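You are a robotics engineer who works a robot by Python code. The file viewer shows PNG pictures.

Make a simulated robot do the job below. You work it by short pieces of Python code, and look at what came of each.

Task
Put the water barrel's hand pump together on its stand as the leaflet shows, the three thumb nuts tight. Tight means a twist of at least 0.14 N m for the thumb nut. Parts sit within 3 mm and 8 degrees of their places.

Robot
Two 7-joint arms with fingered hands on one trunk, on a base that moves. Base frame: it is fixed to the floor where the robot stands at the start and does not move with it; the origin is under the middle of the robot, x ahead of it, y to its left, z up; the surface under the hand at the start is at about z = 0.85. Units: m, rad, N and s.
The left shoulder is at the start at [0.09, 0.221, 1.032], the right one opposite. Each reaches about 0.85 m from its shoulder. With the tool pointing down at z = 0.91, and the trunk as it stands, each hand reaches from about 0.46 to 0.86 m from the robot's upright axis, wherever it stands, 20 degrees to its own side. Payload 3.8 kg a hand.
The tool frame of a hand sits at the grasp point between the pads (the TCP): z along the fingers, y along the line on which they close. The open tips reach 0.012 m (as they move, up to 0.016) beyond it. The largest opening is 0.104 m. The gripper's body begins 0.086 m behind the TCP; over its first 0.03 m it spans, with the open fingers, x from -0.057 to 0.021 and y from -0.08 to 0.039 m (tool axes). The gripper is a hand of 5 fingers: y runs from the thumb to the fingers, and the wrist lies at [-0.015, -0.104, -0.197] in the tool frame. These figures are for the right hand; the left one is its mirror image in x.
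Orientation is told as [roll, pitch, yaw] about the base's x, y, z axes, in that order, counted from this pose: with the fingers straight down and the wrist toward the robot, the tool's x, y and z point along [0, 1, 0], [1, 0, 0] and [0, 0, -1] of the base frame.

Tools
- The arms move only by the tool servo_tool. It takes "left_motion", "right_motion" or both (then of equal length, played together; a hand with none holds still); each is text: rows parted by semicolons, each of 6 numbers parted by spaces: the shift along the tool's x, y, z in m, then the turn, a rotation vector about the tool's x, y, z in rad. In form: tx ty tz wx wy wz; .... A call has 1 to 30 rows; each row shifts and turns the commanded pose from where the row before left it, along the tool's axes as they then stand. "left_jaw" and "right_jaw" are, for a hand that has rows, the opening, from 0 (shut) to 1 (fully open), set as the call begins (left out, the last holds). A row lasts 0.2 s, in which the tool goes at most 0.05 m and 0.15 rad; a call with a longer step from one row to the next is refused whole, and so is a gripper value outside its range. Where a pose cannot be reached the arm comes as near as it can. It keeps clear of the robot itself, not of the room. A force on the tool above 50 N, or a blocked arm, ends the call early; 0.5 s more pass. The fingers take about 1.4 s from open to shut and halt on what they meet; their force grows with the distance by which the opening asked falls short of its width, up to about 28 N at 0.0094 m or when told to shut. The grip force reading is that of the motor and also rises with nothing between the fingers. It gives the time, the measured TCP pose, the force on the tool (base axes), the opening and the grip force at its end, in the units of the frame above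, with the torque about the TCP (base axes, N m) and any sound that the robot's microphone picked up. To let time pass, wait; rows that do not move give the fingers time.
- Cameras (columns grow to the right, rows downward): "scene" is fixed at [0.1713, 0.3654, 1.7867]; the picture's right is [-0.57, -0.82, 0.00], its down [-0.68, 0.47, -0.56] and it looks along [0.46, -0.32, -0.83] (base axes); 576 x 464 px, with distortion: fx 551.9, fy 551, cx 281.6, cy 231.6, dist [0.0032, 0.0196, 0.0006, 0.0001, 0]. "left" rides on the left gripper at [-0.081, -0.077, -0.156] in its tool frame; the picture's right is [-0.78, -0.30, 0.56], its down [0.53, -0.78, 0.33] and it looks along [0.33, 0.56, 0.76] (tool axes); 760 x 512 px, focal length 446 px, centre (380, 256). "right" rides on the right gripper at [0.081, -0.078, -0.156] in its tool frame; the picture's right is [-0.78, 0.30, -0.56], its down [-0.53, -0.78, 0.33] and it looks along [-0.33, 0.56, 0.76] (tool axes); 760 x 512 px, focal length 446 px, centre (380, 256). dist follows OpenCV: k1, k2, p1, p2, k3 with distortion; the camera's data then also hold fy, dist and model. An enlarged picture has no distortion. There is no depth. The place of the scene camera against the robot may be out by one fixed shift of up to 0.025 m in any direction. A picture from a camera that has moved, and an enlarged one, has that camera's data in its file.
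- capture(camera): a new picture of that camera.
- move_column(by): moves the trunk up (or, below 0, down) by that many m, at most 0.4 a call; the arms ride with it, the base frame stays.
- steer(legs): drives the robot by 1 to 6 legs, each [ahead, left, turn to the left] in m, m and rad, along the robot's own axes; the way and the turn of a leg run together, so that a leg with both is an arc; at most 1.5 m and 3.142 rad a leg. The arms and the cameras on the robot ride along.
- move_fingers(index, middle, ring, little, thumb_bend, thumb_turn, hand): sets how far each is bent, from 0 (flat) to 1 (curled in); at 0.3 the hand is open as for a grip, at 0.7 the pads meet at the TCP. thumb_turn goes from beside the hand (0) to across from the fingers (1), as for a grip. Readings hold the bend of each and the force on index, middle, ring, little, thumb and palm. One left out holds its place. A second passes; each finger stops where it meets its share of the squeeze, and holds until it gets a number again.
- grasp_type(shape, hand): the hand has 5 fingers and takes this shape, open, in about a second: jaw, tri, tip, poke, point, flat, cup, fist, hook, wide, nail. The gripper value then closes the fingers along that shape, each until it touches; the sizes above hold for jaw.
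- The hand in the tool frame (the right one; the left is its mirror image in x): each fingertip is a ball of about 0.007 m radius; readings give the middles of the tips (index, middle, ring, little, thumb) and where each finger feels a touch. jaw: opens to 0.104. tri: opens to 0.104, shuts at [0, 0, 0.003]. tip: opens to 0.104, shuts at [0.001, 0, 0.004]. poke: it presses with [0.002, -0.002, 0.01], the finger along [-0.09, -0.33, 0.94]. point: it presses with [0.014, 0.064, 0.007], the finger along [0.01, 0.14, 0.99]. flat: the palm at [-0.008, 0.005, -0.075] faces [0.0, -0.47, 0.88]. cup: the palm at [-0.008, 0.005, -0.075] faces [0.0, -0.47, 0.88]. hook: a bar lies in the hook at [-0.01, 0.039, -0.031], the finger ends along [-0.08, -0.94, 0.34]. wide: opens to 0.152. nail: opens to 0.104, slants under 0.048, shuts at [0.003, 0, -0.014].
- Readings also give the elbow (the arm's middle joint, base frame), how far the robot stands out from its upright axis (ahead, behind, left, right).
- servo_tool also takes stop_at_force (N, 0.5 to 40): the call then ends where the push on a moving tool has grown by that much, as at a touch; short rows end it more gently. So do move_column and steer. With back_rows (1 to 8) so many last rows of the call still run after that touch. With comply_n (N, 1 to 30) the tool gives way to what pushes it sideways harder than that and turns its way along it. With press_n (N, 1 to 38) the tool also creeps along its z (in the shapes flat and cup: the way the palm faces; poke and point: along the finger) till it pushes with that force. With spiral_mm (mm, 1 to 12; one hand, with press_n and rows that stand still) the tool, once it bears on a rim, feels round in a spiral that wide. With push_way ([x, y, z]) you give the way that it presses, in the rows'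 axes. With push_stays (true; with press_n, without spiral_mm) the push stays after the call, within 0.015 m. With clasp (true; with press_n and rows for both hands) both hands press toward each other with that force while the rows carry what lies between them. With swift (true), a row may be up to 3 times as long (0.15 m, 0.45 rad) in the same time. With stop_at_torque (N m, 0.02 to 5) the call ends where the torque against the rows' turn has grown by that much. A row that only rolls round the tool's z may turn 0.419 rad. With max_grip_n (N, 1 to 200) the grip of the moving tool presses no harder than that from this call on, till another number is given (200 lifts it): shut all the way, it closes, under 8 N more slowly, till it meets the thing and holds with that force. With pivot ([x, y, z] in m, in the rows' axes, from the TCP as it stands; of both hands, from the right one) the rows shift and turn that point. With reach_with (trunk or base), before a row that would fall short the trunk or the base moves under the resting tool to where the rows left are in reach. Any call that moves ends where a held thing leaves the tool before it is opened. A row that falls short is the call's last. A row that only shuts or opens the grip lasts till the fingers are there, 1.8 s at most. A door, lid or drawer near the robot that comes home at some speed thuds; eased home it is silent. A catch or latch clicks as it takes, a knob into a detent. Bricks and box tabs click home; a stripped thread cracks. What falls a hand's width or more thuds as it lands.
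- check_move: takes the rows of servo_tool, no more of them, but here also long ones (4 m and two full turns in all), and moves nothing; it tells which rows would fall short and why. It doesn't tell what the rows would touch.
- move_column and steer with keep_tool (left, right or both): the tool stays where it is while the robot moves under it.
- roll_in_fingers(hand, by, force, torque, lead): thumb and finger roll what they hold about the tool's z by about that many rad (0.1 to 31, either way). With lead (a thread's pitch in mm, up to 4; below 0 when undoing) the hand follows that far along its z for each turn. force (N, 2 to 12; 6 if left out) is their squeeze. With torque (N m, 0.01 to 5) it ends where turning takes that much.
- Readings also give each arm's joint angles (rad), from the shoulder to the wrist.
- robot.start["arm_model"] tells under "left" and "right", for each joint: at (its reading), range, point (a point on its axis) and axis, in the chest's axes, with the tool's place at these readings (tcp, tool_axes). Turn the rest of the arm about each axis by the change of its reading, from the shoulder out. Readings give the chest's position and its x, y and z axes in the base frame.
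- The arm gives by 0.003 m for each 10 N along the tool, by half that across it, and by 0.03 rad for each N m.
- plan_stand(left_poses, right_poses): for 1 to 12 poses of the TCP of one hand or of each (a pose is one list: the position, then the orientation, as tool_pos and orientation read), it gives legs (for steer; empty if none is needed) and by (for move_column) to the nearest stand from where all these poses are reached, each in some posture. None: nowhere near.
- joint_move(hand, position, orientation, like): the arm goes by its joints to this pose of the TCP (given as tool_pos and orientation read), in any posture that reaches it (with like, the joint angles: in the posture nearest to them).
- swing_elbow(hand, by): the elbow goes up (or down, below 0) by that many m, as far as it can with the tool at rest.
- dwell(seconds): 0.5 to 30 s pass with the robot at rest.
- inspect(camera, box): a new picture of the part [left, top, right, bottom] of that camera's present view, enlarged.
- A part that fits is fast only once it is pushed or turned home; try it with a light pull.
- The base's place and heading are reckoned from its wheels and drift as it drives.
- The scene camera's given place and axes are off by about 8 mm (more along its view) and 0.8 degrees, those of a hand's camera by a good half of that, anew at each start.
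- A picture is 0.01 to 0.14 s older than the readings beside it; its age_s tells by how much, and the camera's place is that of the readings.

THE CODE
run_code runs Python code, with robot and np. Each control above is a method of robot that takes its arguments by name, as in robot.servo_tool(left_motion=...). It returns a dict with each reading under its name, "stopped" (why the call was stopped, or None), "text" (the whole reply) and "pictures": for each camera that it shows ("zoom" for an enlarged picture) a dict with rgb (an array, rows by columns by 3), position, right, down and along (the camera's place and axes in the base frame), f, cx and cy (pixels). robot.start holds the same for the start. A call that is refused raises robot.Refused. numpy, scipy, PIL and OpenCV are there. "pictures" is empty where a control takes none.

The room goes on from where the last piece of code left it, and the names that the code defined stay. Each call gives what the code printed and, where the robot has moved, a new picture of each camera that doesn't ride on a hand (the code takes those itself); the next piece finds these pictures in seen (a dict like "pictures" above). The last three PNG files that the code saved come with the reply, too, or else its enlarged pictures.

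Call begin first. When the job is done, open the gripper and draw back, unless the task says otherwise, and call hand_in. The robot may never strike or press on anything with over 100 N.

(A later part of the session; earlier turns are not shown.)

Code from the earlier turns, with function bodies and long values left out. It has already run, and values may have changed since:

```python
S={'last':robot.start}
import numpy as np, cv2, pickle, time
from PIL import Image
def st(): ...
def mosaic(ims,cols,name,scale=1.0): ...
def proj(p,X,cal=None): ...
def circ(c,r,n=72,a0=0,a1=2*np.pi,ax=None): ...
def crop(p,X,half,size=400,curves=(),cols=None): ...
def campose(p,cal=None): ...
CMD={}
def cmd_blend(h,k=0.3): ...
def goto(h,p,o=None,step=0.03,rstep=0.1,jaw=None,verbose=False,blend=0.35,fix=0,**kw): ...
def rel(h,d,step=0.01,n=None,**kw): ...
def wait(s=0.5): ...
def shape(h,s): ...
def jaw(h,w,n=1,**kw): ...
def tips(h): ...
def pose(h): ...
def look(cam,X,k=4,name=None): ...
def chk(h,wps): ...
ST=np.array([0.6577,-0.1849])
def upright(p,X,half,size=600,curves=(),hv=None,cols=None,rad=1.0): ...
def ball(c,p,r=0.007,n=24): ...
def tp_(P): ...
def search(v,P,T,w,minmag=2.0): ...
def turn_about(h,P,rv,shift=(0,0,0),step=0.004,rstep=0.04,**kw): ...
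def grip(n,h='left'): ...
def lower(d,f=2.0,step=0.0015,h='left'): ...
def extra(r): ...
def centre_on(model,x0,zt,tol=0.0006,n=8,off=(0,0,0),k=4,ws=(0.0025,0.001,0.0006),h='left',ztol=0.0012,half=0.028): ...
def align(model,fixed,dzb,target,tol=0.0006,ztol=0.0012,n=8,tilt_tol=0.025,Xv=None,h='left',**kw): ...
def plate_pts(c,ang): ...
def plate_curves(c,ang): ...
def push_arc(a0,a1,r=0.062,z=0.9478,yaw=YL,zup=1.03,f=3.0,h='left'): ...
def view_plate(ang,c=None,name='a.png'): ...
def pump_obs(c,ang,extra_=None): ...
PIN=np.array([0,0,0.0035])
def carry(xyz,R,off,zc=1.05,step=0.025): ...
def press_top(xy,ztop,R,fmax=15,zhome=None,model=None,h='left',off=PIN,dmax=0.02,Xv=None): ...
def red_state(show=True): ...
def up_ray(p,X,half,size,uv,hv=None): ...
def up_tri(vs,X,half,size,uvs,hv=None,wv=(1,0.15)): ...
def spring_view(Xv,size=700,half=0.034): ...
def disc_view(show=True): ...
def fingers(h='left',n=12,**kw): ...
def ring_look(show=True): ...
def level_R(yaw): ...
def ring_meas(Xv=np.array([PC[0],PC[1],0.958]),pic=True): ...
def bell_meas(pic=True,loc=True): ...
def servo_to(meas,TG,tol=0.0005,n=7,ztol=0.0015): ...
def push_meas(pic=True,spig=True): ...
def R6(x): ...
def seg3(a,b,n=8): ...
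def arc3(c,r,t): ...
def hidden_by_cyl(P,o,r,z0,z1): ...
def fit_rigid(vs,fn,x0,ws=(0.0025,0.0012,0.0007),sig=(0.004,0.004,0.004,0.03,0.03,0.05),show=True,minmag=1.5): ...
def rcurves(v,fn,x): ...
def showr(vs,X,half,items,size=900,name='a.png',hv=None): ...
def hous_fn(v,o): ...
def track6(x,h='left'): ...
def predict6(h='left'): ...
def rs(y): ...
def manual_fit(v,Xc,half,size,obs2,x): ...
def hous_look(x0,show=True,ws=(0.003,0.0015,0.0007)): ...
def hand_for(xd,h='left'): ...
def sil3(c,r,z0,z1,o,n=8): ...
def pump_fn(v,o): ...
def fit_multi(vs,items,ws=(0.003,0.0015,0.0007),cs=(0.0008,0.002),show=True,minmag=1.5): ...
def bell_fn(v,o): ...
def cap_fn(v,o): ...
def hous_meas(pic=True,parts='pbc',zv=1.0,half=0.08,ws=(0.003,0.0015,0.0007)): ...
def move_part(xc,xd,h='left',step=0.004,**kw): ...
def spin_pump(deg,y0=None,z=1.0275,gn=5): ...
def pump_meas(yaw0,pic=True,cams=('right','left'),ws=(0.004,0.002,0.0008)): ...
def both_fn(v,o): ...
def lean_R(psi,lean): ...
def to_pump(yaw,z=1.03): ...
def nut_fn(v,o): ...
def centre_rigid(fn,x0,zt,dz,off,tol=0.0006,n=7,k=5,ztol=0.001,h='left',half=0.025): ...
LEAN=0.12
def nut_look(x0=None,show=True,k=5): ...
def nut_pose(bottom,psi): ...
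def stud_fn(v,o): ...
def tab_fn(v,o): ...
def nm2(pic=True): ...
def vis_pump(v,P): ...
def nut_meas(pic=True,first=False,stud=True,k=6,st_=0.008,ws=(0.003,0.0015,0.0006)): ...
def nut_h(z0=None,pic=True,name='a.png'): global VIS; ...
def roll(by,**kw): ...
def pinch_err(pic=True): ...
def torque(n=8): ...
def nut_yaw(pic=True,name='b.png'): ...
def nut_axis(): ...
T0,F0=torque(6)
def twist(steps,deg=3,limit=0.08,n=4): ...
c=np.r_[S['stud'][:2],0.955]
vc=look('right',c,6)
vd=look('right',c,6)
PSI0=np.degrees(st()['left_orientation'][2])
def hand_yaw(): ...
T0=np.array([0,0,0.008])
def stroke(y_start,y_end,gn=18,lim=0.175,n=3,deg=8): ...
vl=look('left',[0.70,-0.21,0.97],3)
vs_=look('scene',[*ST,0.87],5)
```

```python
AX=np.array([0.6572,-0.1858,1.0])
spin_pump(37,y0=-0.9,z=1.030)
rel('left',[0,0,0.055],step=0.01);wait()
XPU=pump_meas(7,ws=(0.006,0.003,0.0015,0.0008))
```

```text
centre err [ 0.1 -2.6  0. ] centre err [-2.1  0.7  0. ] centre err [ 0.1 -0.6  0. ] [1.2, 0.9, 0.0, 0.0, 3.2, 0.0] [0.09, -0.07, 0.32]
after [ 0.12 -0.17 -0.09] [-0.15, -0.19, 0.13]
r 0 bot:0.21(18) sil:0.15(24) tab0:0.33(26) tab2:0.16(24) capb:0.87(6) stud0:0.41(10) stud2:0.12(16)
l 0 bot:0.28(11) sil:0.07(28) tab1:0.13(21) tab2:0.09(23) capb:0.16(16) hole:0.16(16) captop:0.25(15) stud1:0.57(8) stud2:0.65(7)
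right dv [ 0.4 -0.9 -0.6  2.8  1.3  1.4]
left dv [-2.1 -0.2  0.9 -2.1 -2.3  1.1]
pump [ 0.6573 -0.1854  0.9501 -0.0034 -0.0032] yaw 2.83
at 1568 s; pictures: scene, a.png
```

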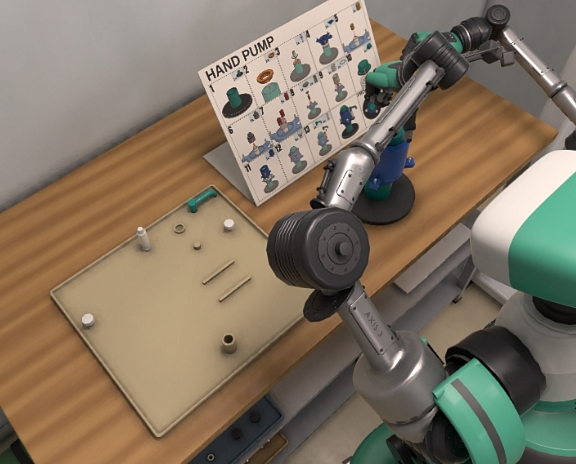

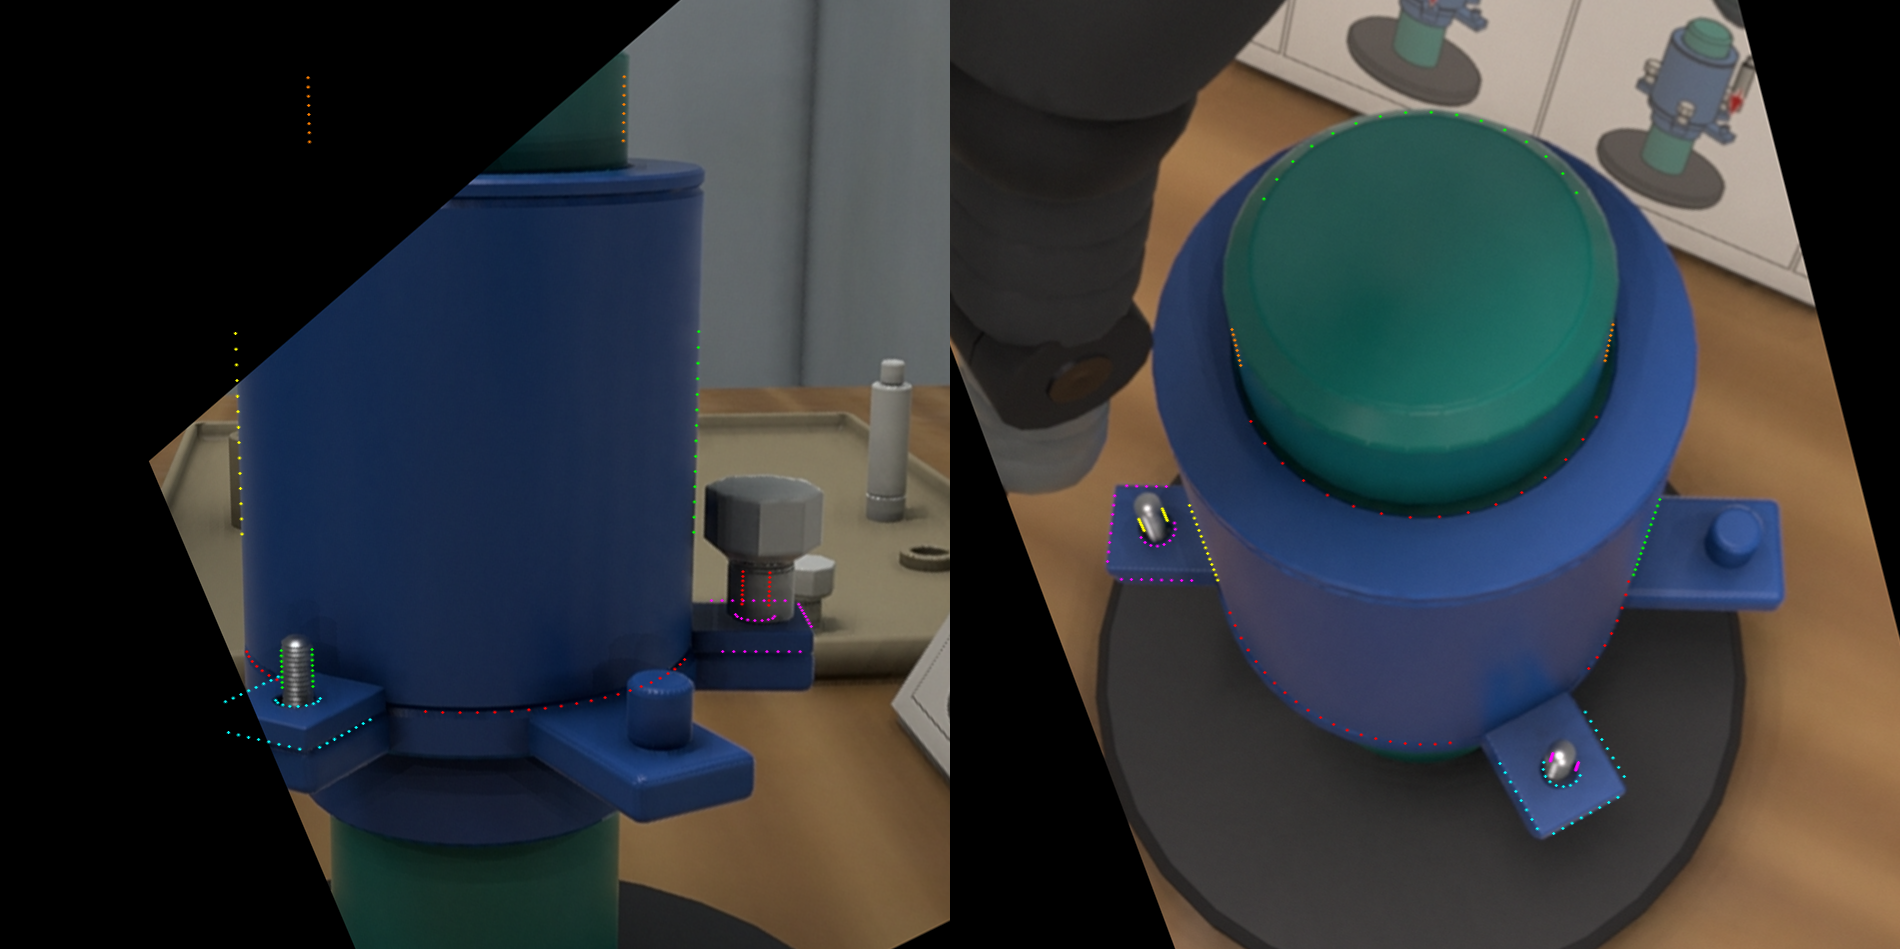

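```python
def set_site(x):
    S['tab']=np.r_[x[:2]+[-0.0008,-0.0008],0.9502,0,0,x[5]];S['stud']=np.r_[S['tab'][:2]+0.053*np.array([np.cos(x[5]),np.sin(x[5])]),0.950,0,0,0]
def site_dirs():
    th=S['tab'][5];return th,np.array([np.cos(th),np.sin(th),0]),np.array([-np.sin(th),np.cos(th),0])
def go_safe(wps,step=0.02,**kw):
    t=chk('left',wps)
    if t!='every row is in reach': print('REACH',t[:200]);return False
    for w in wps:
        r=goto('left',*w,step=step,**kw)
        if r['stopped']: return False
    return True
def to_nut(zf=0.0048):
    th,ur,ut=site_dirs();H=np.r_[S['stud'][:2],0.950+zf+0.0187]
    if st()['left_shape']!='tip':
        goto('left',[CMD['left'][0][0],CMD['left'][0][1],1.10],step=0.02);shape('left','tip')
    jaw('left',0.031,max_grip_n=12)
    R1=lean_R(th-np.pi/2+0.45,0.05);R2=lean_R(th-np.pi/2,LEAN);R3=lean_R(th-np.pi/2-0.2,LEAN)
    if not go_safe([(H+0.04*ur+[0,0,0.11],R1),(H+0.035*ur+[0,0,0.05],R2),(H+0.012*ur+[0,0,0.022],R2)]): return False
    wait();cmd_blend('left',0.4)
    return go_safe([(H-R3@PIN+[0,0,0.018],R3)],step=0.004,stop_at_force=2)
def from_nut():
    th,ur,ut=site_dirs();p,R=CMD['left'];R2=lean_R(th-np.pi/2,LEAN);R1=lean_R(th-np.pi/2+0.45,0.05)
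    go_safe([(p+[0,0,0.02]+0.003*ur,R)],step=0.005);p=CMD['left'][0]
    return go_safe([(p+0.03*ur+[0,0,0.02],R2),(p+0.035*ur+[0,0,0.10],R1)])
def nut_pose_l(pic=True,name='b.png',zf=None):
    c=np.r_[S['stud'][:2],0.950+(zf or S['nz'])];vl=look('left',c+[0,0,0.018],4);vl['dv']=np.zeros(6);best=(-1,None)
    for dx,dy in ((0,0),(0,0.003),(0,-0.003)):
      for y0 in np.radians([0,15,30]):
        try: x=fit_multi([vl],[(nut_fn,np.r_[c+[dx,dy,0],0,0,y0],(0.003,0.003,0.0002,0.001,0.001,0.15))],show=False,ws=(0.002,0.001,0.0005),cs=(1e-5,1e-5))[0]
        except ValueError: continue
        R=R6(x);o=R.T@(campose(vl)[0]-x[:3]);P,T=dict(nut_fn(vl,o))['head'];Pw=x[:3]+P@R.T;k=vis_pump(vl,Pw)
        if not k.any(): continue
        e=search(vl,Pw[k],T[k]@R.T,0.0005,4);res=np.abs(((proj(vl,Pw[k][e[0]])-e[1])*e[2]).sum(1)*e[3]*1000);sc=(res<0.15).sum()
        if sc>best[0]: best=(sc,x)
      if best[0]>=15: break
    x=best[1];p,R=pose('left');rel_=(np.degrees(x[5]+np.pi/8-np.arctan2(R[1,1],R[0,1]))+22.5)%45-22.5;ct=R.T@(x[:3]+[0,0,0.0187]-p)
    print('nut yaw %.1f, on pump %.1f (mod 45), flats vs pinch %.1f, inliers %d, centre in tool'%(np.degrees(x[5])%45,np.degrees(x[5]-S['tab'][5])%45,rel_,best[0]),np.round(ct*1000,1))
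    if pic: showr([vl],c+[0,0,0.018],0.03,[(nut_fn,x)],600,name)
    return x,rel_,ct
set_site(XPU);VIS=vis_pump;S['nz']=0.0048
print(to_nut());wait();nut_h(0.0045);xq,rq,ct=nut_pose_l()
```

```text
True
nut foot 4.85 mm over the plate, pump yaw 2.3
nut yaw 37.4, on pump 35.1 (mod 45), flats vs pinch -21.6, inliers 24, centre in tool [ 1.2  3.5 22.4]
at 1578 s; pictures: scene, a.png, b.png
```

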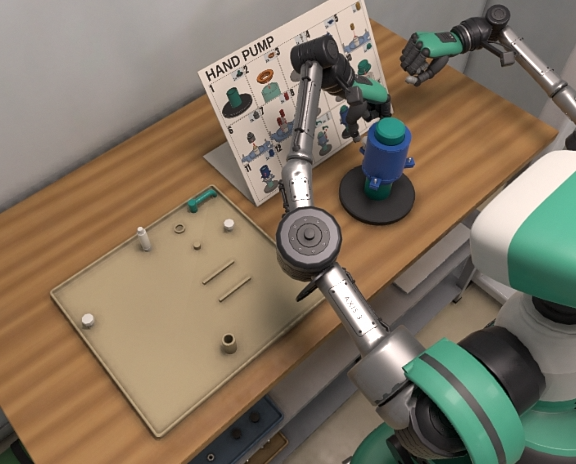

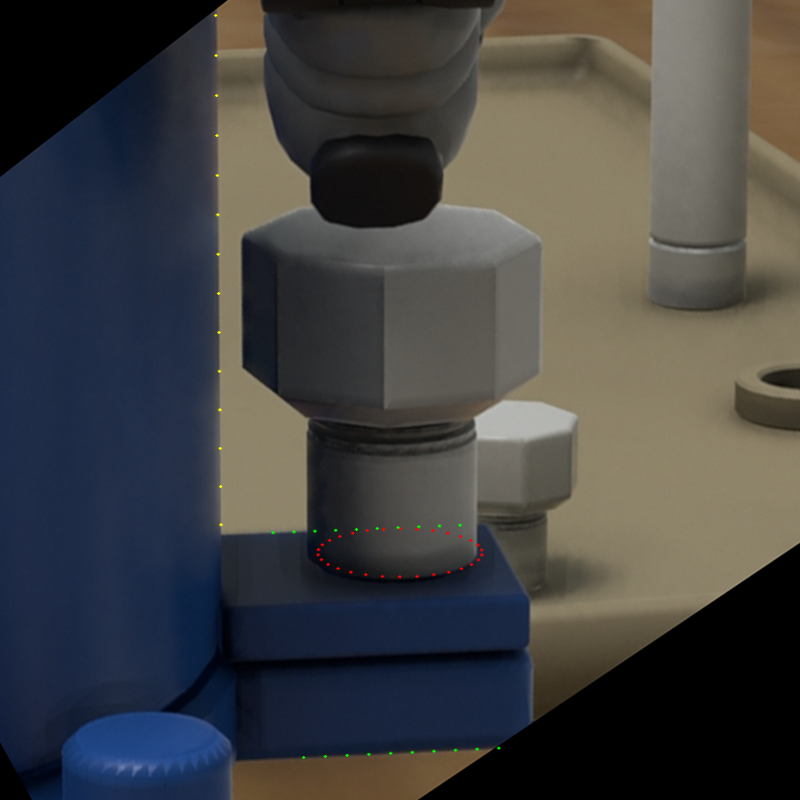

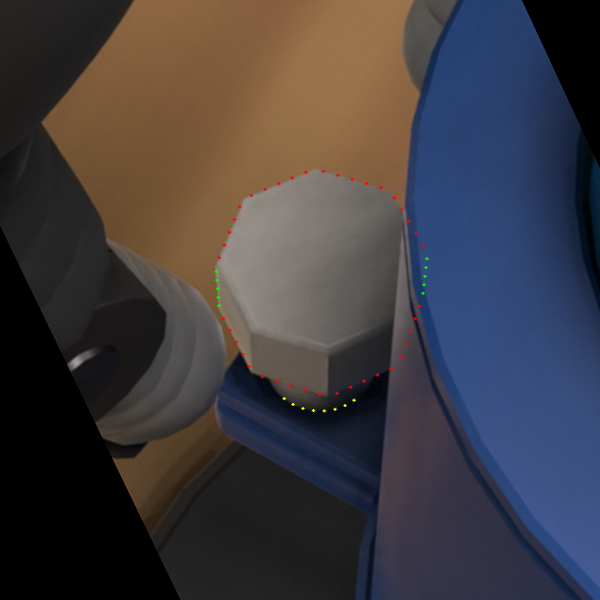

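```python
import inspect as _i
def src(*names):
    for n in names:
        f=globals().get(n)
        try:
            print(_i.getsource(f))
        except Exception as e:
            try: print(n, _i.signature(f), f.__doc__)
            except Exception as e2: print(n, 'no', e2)
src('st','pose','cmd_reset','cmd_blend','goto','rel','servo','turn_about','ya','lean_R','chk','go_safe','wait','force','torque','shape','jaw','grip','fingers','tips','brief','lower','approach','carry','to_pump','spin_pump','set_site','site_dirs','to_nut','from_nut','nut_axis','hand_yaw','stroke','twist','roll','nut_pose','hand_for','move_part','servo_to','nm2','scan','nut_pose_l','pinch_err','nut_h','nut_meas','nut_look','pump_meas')
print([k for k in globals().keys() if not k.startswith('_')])
```

```text
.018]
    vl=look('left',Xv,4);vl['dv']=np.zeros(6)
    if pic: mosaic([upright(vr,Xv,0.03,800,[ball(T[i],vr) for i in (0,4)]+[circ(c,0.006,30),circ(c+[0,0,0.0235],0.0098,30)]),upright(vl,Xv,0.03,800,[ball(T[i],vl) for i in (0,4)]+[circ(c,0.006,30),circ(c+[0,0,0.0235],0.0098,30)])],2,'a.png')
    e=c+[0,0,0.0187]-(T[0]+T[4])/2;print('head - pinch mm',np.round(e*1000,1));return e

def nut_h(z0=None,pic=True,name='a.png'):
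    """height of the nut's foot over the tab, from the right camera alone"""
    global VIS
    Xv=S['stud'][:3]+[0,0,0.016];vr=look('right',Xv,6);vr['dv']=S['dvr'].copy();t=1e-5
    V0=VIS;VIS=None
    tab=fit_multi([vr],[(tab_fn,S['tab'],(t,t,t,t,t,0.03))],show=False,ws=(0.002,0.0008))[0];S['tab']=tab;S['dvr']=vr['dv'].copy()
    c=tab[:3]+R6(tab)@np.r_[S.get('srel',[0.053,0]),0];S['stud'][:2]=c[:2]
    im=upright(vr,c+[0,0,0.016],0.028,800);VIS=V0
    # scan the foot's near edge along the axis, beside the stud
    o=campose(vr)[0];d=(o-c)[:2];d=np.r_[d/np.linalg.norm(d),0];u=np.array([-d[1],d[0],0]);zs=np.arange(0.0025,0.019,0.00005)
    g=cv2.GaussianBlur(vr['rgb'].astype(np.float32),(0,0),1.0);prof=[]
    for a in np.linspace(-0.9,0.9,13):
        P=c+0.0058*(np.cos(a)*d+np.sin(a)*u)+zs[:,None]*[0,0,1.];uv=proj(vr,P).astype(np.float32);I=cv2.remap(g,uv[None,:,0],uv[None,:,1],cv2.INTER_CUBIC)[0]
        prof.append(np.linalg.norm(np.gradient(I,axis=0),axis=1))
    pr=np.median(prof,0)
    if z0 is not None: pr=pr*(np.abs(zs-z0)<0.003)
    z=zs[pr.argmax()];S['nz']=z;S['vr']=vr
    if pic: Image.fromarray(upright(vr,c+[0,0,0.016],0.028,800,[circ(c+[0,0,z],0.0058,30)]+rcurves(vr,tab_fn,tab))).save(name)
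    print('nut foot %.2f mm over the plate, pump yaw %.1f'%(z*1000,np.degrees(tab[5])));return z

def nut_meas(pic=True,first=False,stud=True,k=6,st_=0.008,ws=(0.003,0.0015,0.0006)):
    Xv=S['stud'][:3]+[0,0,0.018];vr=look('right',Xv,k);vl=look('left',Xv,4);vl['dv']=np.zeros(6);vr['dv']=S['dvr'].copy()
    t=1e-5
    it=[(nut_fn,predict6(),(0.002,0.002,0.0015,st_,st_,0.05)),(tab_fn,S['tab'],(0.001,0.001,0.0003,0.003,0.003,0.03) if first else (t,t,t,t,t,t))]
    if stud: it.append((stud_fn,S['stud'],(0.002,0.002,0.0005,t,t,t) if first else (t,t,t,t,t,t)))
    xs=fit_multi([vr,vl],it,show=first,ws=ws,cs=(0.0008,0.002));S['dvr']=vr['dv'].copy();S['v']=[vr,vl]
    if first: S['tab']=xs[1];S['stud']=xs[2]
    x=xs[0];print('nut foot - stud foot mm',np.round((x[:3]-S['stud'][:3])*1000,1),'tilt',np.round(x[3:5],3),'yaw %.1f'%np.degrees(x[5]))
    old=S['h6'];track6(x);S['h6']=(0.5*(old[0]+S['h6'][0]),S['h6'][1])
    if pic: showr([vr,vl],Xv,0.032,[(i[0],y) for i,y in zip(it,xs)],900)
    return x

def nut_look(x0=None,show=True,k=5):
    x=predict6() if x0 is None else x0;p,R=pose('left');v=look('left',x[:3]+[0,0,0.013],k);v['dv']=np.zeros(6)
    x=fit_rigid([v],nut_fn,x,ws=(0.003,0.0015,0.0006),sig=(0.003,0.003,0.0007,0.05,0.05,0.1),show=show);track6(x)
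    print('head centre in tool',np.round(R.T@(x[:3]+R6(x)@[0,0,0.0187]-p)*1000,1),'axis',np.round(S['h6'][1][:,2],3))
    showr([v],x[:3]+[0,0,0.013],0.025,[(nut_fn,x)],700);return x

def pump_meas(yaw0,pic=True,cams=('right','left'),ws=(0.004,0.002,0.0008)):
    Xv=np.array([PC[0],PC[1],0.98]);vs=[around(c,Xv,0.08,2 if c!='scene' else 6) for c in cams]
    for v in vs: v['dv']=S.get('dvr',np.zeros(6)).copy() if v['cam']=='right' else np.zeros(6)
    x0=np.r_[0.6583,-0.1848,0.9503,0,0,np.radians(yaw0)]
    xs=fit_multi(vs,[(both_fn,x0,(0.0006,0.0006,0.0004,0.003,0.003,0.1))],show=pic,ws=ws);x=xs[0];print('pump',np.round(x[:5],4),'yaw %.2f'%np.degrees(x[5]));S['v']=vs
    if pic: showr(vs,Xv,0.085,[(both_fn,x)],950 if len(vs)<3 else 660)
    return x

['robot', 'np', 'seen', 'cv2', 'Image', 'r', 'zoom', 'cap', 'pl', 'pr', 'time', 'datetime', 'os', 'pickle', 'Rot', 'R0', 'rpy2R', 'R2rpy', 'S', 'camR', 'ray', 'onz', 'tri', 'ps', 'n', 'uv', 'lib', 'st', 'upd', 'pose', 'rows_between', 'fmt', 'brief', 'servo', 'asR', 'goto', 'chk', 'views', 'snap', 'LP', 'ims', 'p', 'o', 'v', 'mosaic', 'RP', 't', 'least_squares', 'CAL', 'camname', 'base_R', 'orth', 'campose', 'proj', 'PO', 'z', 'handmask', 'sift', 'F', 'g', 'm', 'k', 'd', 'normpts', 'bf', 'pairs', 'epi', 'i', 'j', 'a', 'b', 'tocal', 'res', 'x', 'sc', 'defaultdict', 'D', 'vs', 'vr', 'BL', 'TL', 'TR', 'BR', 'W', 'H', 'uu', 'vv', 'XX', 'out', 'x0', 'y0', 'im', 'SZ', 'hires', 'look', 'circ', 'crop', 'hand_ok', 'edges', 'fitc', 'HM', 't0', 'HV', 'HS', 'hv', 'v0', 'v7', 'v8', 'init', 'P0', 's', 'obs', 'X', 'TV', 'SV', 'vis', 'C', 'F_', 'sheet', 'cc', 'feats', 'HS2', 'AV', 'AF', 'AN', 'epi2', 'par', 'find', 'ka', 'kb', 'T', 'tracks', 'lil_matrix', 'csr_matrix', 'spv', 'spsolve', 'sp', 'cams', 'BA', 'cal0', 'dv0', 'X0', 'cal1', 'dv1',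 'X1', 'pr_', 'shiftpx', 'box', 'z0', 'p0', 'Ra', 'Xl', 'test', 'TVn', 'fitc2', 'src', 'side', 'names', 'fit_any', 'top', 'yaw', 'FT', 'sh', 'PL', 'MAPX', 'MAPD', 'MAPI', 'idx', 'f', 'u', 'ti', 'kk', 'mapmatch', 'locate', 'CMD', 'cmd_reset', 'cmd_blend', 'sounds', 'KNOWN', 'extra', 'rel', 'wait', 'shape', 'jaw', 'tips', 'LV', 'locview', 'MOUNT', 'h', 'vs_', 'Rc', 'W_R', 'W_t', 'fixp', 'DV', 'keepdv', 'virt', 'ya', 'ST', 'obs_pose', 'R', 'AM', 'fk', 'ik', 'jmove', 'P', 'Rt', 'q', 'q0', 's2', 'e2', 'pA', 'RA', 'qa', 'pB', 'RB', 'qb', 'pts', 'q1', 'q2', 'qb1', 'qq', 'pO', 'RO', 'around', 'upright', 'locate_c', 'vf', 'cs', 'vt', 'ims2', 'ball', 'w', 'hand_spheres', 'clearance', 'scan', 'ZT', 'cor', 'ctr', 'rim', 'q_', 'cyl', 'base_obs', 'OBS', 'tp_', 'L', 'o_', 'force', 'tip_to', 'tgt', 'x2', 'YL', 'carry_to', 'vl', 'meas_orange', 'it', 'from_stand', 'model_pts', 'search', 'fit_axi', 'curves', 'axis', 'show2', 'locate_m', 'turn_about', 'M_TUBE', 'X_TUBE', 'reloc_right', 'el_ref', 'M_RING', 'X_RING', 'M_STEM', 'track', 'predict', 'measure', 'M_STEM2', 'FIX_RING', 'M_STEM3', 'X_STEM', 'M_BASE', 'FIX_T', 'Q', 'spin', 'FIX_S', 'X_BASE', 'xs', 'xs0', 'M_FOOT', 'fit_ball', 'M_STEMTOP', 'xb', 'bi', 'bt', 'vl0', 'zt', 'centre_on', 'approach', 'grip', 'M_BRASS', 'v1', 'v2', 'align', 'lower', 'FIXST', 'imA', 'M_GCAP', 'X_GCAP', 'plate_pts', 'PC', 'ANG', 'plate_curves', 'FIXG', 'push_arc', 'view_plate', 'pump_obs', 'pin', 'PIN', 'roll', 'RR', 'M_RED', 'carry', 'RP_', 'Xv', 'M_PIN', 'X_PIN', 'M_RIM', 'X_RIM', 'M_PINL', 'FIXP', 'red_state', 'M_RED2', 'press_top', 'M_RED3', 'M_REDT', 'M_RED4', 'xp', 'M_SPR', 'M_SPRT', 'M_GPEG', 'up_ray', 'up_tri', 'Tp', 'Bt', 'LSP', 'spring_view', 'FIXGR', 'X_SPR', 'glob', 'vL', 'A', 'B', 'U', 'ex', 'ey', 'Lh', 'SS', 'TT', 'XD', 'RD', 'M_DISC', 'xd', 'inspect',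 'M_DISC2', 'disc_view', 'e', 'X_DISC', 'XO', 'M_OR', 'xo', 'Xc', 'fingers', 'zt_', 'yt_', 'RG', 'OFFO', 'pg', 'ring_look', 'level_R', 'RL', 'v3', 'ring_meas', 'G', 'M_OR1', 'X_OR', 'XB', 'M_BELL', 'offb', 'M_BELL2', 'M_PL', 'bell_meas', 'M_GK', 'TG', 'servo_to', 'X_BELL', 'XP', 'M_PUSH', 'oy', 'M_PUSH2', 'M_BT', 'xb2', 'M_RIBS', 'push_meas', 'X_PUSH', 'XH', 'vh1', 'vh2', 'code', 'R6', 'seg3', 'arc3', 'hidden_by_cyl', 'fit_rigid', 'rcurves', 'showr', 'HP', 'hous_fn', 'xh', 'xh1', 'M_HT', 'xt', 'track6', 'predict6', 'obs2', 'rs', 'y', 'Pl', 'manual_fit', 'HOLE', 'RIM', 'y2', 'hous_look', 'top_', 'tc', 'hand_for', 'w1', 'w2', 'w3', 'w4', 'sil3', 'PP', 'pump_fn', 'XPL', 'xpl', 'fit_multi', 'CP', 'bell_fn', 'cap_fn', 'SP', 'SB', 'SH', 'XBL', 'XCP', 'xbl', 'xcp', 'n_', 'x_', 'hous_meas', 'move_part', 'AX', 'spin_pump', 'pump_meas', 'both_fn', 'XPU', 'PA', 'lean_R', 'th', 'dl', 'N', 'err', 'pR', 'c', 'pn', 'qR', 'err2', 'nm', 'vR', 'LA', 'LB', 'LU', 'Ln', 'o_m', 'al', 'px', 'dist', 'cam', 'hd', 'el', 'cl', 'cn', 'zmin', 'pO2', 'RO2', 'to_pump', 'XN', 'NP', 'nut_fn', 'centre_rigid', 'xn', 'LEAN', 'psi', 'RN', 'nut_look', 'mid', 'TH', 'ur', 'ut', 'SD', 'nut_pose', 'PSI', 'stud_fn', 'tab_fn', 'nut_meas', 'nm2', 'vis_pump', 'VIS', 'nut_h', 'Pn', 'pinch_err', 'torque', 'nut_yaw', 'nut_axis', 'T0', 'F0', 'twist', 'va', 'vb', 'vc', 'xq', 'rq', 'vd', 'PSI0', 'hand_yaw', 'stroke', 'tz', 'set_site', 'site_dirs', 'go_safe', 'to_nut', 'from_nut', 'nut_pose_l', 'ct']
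at 1578 s; pictures: none, as the robot has not moved
```

```python
print(PIN,hand_yaw(),CMD['left'][0],pose('left')[0],S['stud'],S['tab'],S['nz'],T0,F0)
z=nut_h(0.0048)
x,rl,ct=nut_pose_l()
r=st();print({k:r[k] for k in r if k.startswith('left') and k not in('left_joints',)})
```

```text
[0.     0.     0.0035] -98.61252899724238 [ 0.7099 -0.1833  0.9953] [ 0.7106 -0.1835  0.9959] [ 0.7096 -0.1841  0.95    0.      0.      0.    ] [ 0.6565 -0.1862  0.9502 -0.      0.      0.0395] 0.004850000000000006 [0.    0.    0.008] [-0.0417  0.035   0.0333]
nut foot 4.85 mm over the plate, pump yaw 2.3
nut yaw 37.4, on pump 35.1 (mod 45), flats vs pinch -21.6, inliers 24, centre in tool [ 1.2  3.5 22.4]
{'left_tool_pos': [0.7114, -0.1855, 0.9959], 'left_orientation': [-0.118, 0.001, -1.721], 'left_force': [0.0, -0.8, -0.6], 'left_torque': [-0.03, 0.01, -0.02], 'left_width': 0.0317, 'left_finger_force': 0.0, 'left_shape': 'tip', 'left_bend': [0.58, 0.93, 0.95, 0.96, 0.58, 1.0], 'left_finger forces': [0.0, 0.1, 0.0, 0.1, 0.0, 0.1], 'left_fingertips': [[-0.0003, 0.0225, 0.0042], [0.0085, -0.0046, -0.0467], [0.025, -0.0067, -0.0556], [0.0367, -0.0079, -0.0605], [0.0, -0.0226, 0.0028]], 'left_joint angles': [2.084, 0.126, -1.428, 0.845, 2.211, -1.538, -0.864], 'left_elbow': [0.5144, 0.1072, 1.0997], "left joints allow a turn about the tool's z of": [0.175, -2.793], 'left_mean force': [0.57, 0.11, -0.26], 'left_touch': [[-0.0096, 0.0426, 0.004], [0.0078, 0.0414, 0.0035], None, None, [0.0007, -0.0365, 0.0034]], 'left hand out of reach, approached as far as the arm can': 'row 1 (row 1: the arm is stretched; short by 0.016 m and 0.0 rad)'}
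at 1578 s; pictures: a.png, b.png
```

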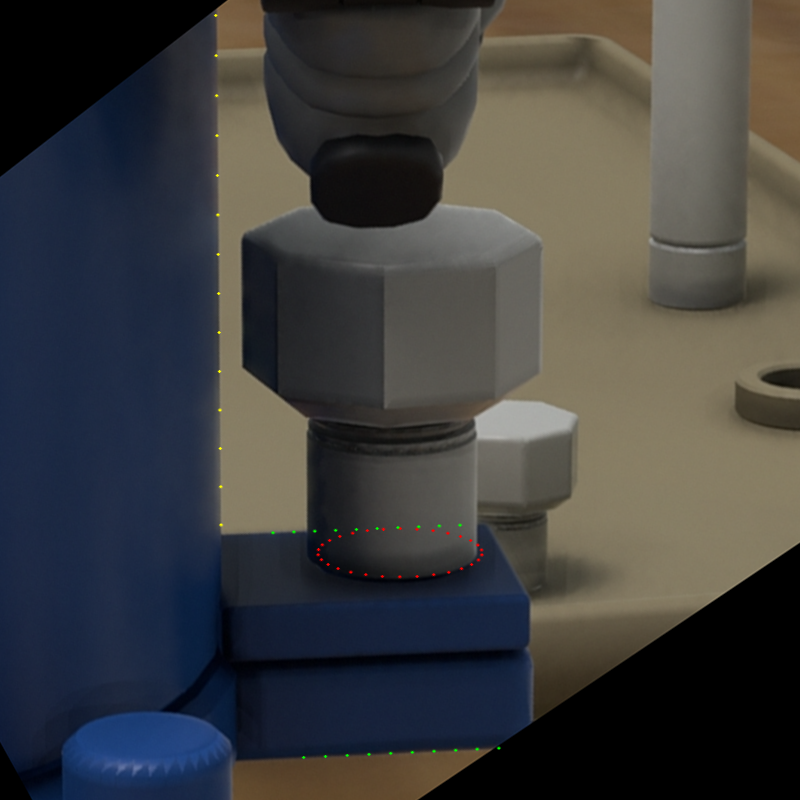

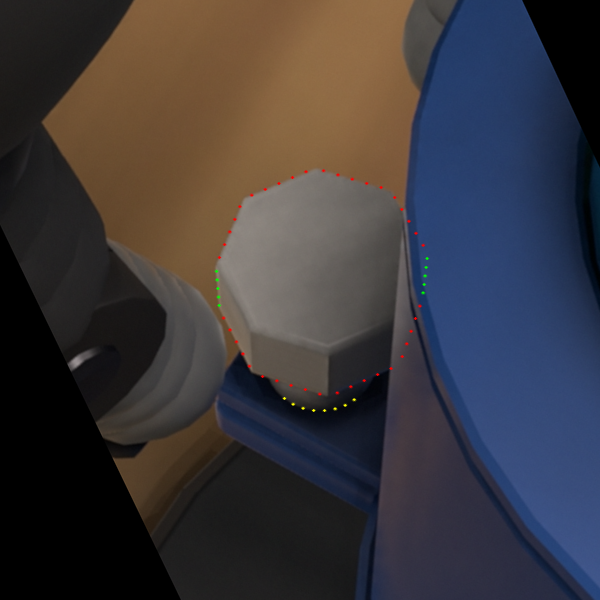

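```python
HC=x[:3]+[0,0,0.0187];print(HC,S['stud'])
def pinch_to(Hc,yaw,dz=0,n=4,tol=0.0006):
    R=lean_R(np.radians(yaw),LEAN);t=Hc+[0,0,dz]-R@np.array([0,0,0.0037])
    off=CMD['left'][0]-pose('left')[0]
    r=goto('left',t+off,R,step=0.004,rstep=0.06,blend=0,stop_at_force=2.5);wait()
    if r['stopped']: print('STOP',r['stopped']);return False
    for i in range(n):
        p,Rm=pose('left');e=Hc+[0,0,dz]-(p+Rm@np.array([0,0,0.0037]))
        if np.linalg.norm(e[:2])<tol and abs(e[2])<0.001: break
        r=rel('left',e*0.8,step=0.003);wait()
    p,Rm=pose('left');print('pinch err (tool) mm',np.round(Rm.T@(Hc+[0,0,dz]-p)*1000,1),'yaw %.1f'%np.degrees(np.arctan2(Rm[1,1],Rm[0,1])));return True
pinch_to(HC,-98,0.017)
x,rl,ct=nut_pose_l();HC=0.5*(HC+x[:3]+[0,0,0.0187])
pinch_to(HC,-82,0.017)
pinch_to(HC,-82,0.0)
T,F=torque(8);print(T,F)
pinch_err()
```

```text
[ 0.7087 -0.1867  0.9735] [ 0.7096 -0.1841  0.95    0.      0.      0.    ]
pinch err (tool) mm [0.4 0.  3.7] yaw -97.8
nut yaw 37.2, on pump 34.9 (mod 45), flats vs pinch -22.5, inliers 16, centre in tool [ 1.6 -2.9 20.7]
pinch err (tool) mm [-0.5 -0.1  3. ] yaw -82.1
pinch err (tool) mm [0.9 0.6 5.4] yaw -81.9
[ 0.     -0.0038 -0.0063] [-0.0038 -0.0062  0.0063]
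head - pinch mm [ 2.1  0.7 -2. ]
at 1596 s; pictures: scene, b.png, a.png
```

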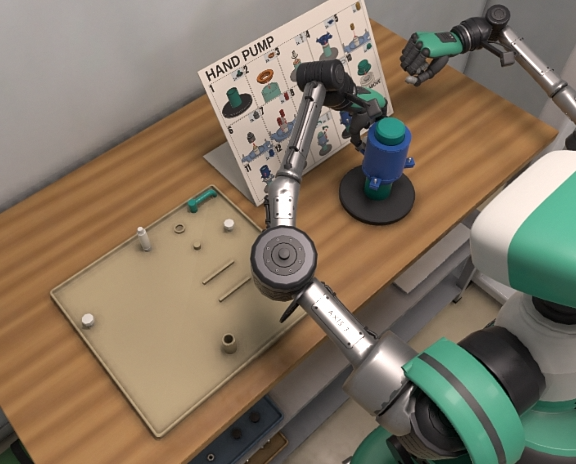

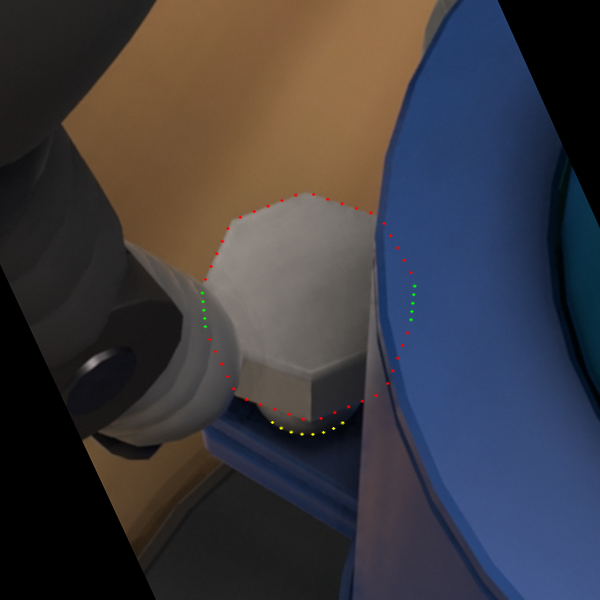

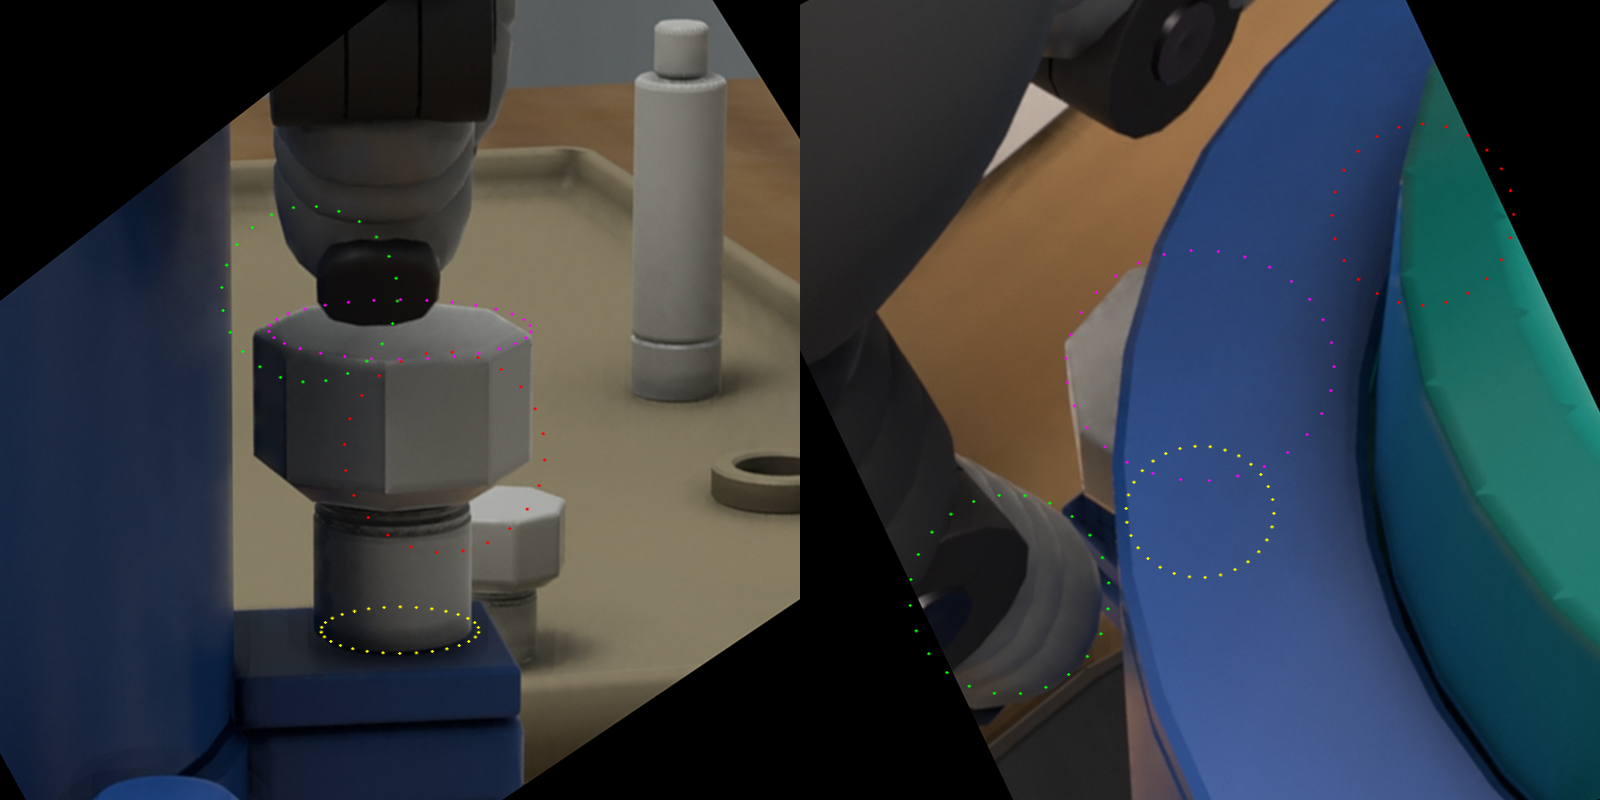

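```python
def pinch_view(name='a.png',half=0.03):
    c=np.r_[S['stud'][:2],0.950+S['nz']];Xv=c+[0,0,0.016];T=tips('left')
    vr=look('right',Xv,6);vr['dv']=S['dvr'].copy();vl=look('left',Xv,4);vl['dv']=np.zeros(6)
    mosaic([upright(v,Xv,half,800,[ball(T[i],v) for i in (0,4)]+[circ(c,0.006,30),circ(c+[0,0,0.0235],0.0098,30)]) for v in (vr,vl)],2,name)
    e=c+[0,0,0.0187]-(T[0]+T[4])/2;print('head - pinch mm',np.round(e*1000,1));S['v']=[vr,vl];return e
pinch_view()
```

```text
head - pinch mm [ 2.1  0.7 -2. ]
at 1596 s; pictures: a.png
```

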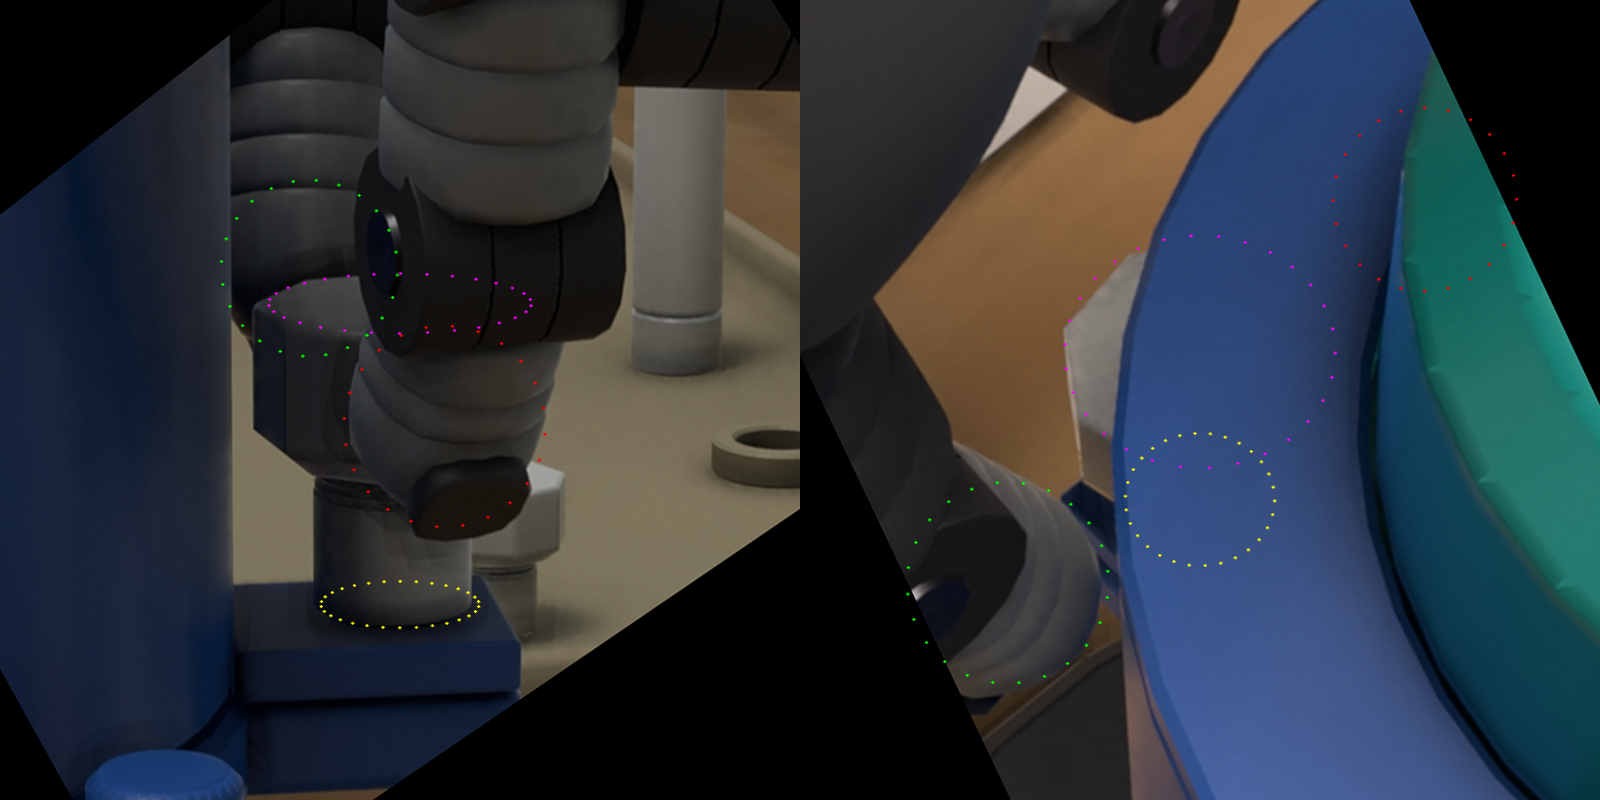

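```python
rel('left',[0.001,0.0003,-0.0012],step=0.003);wait()
T0,F0=torque(8);print(T0,F0)
pinch_view()
jaw('left',0.0,max_grip_n=16);wait(1.0);wait(0.6)
T,F=torque(4);print(T,F,st()['left_width'],st()['left_finger forces'],np.round(np.array(st()['left_fingertips'])[[0,4]]*1000,1).tolist())
pinch_view('b.png')
```

```text
[-0.0075 -0.0037  0.    ] [-0.0325 -0.1225  0.0787]
head - pinch mm [ 0.8 -0.8 -1.5]
[-0.0075  0.     -0.0075] [-0.0475  0.16   -0.0575] 0.016 [8.6, 0.1, 0.0, 0.0, 8.7, 0.0] [[-0.4, 14.3, 4.0], [0.1, -15.8, 3.9]]
head - pinch mm [ 0.9 -1.5 -0.9]
at 1606 s; pictures: scene, a.png, b.png
```

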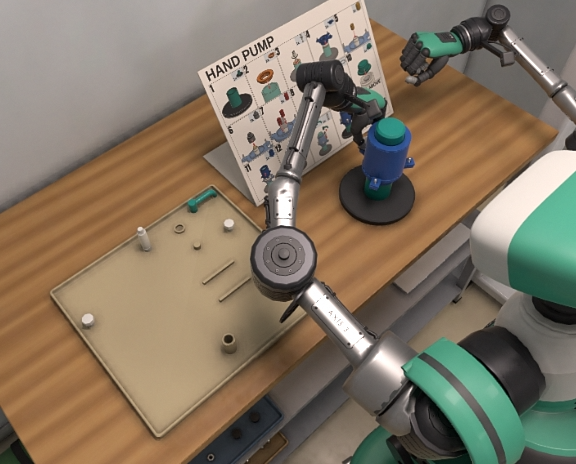

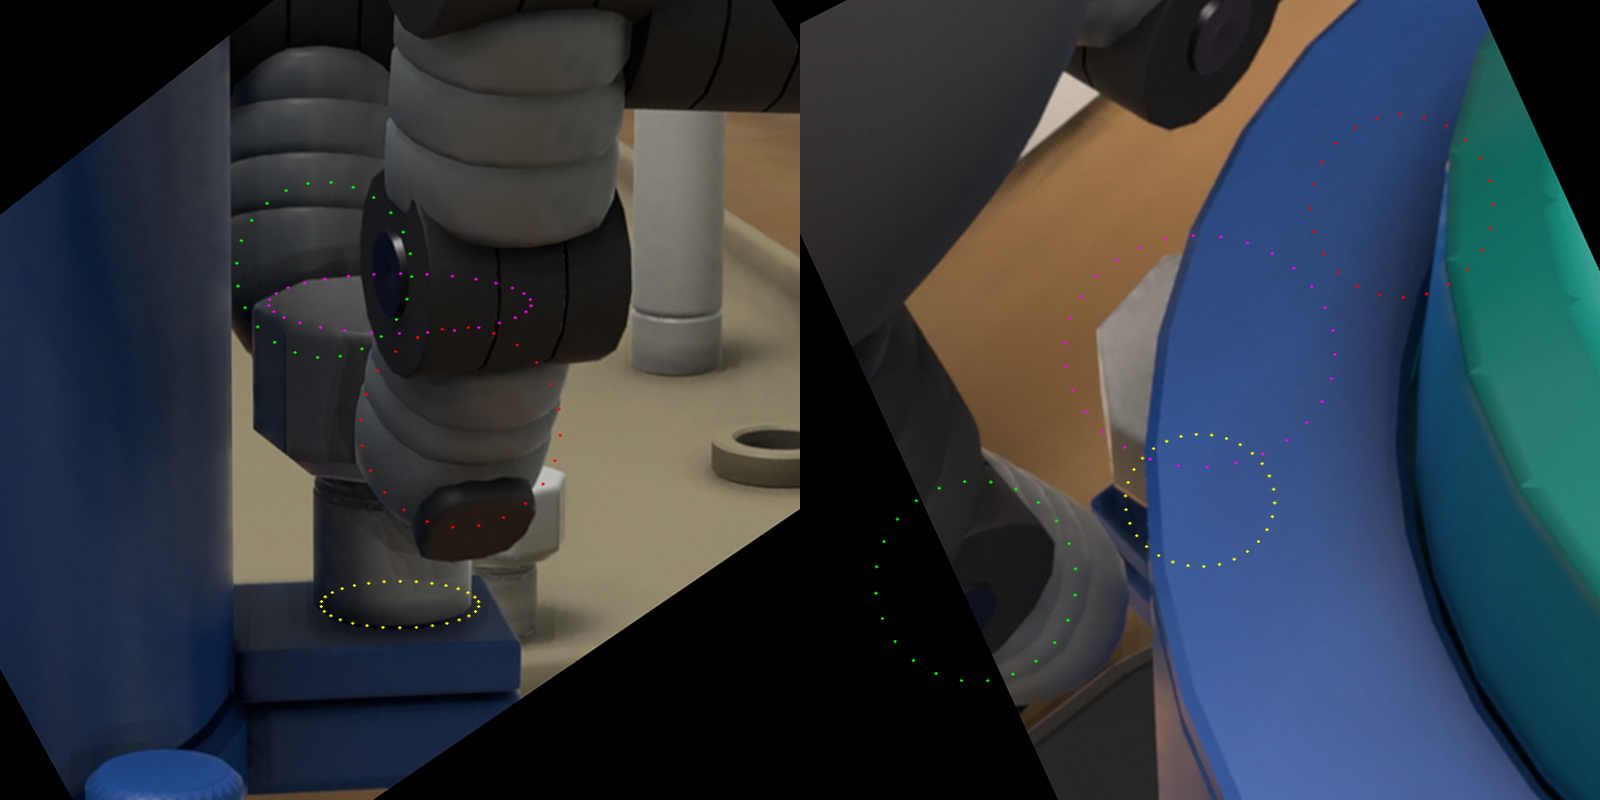

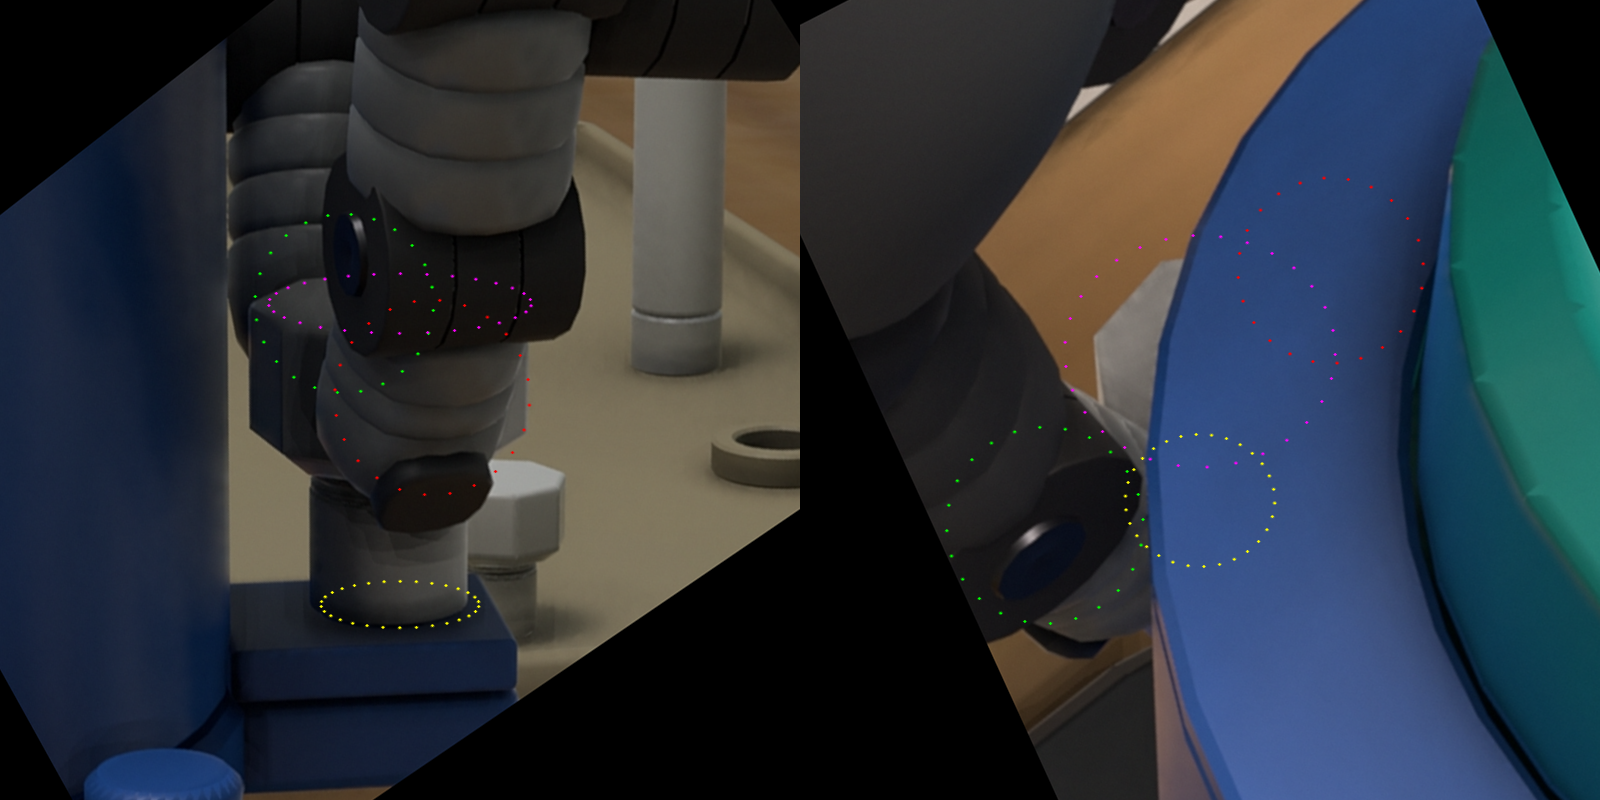

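```python
def twist2(y_end,deg=4,lim=0.18,n=4):
    tz=0
    while hand_yaw()>y_end+0.5:
        d=min(deg,hand_yaw()-y_end);turn_about('left',nut_axis(),[0,0,-np.radians(d)],rstep=0.03);T,F=torque(n);tz=T[2]-T0[2]
        th=S['tab'][5];ft=-((F-F0*0)[:2]@[-np.sin(th),np.cos(th)])*0.052;tp=np.round(np.array(st()['left_fingertips'])[[0,4]]*1000,1)
        print('yaw %.0f Tz %.3f  from force %.3f'%(hand_yaw(),tz,ft),np.round(F,1),[st()['left_finger forces'][i] for i in (0,4)],tp.tolist());tz=(tz+ft)/2
        if tz>lim or st()['left_width']<0.0135 or abs(tp[:,0]).max()>4: break
    return tz
twist2(-98)
```

```text
yaw -86 Tz 0.025  from force 0.001 [ 0.2 -0.   0.1] [6.2, 6.3] [[-0.5, 14.2, 4.5], [-1.0, -15.9, 2.8]]
yaw -90 Tz 0.040  from force 0.037 [-0.1 -0.7  0.2] [11.3, 11.3] [[-1.1, 14.1, 3.7], [0.1, -15.4, 2.7]]
yaw -94 Tz 0.002  from force 0.012 [ 0.4 -0.2  0.6] [0.0, 0.0] [[-3.9, -8.9, -1.6], [3.8, 6.6, -1.9]]
at 1616 s; pictures: scene
```

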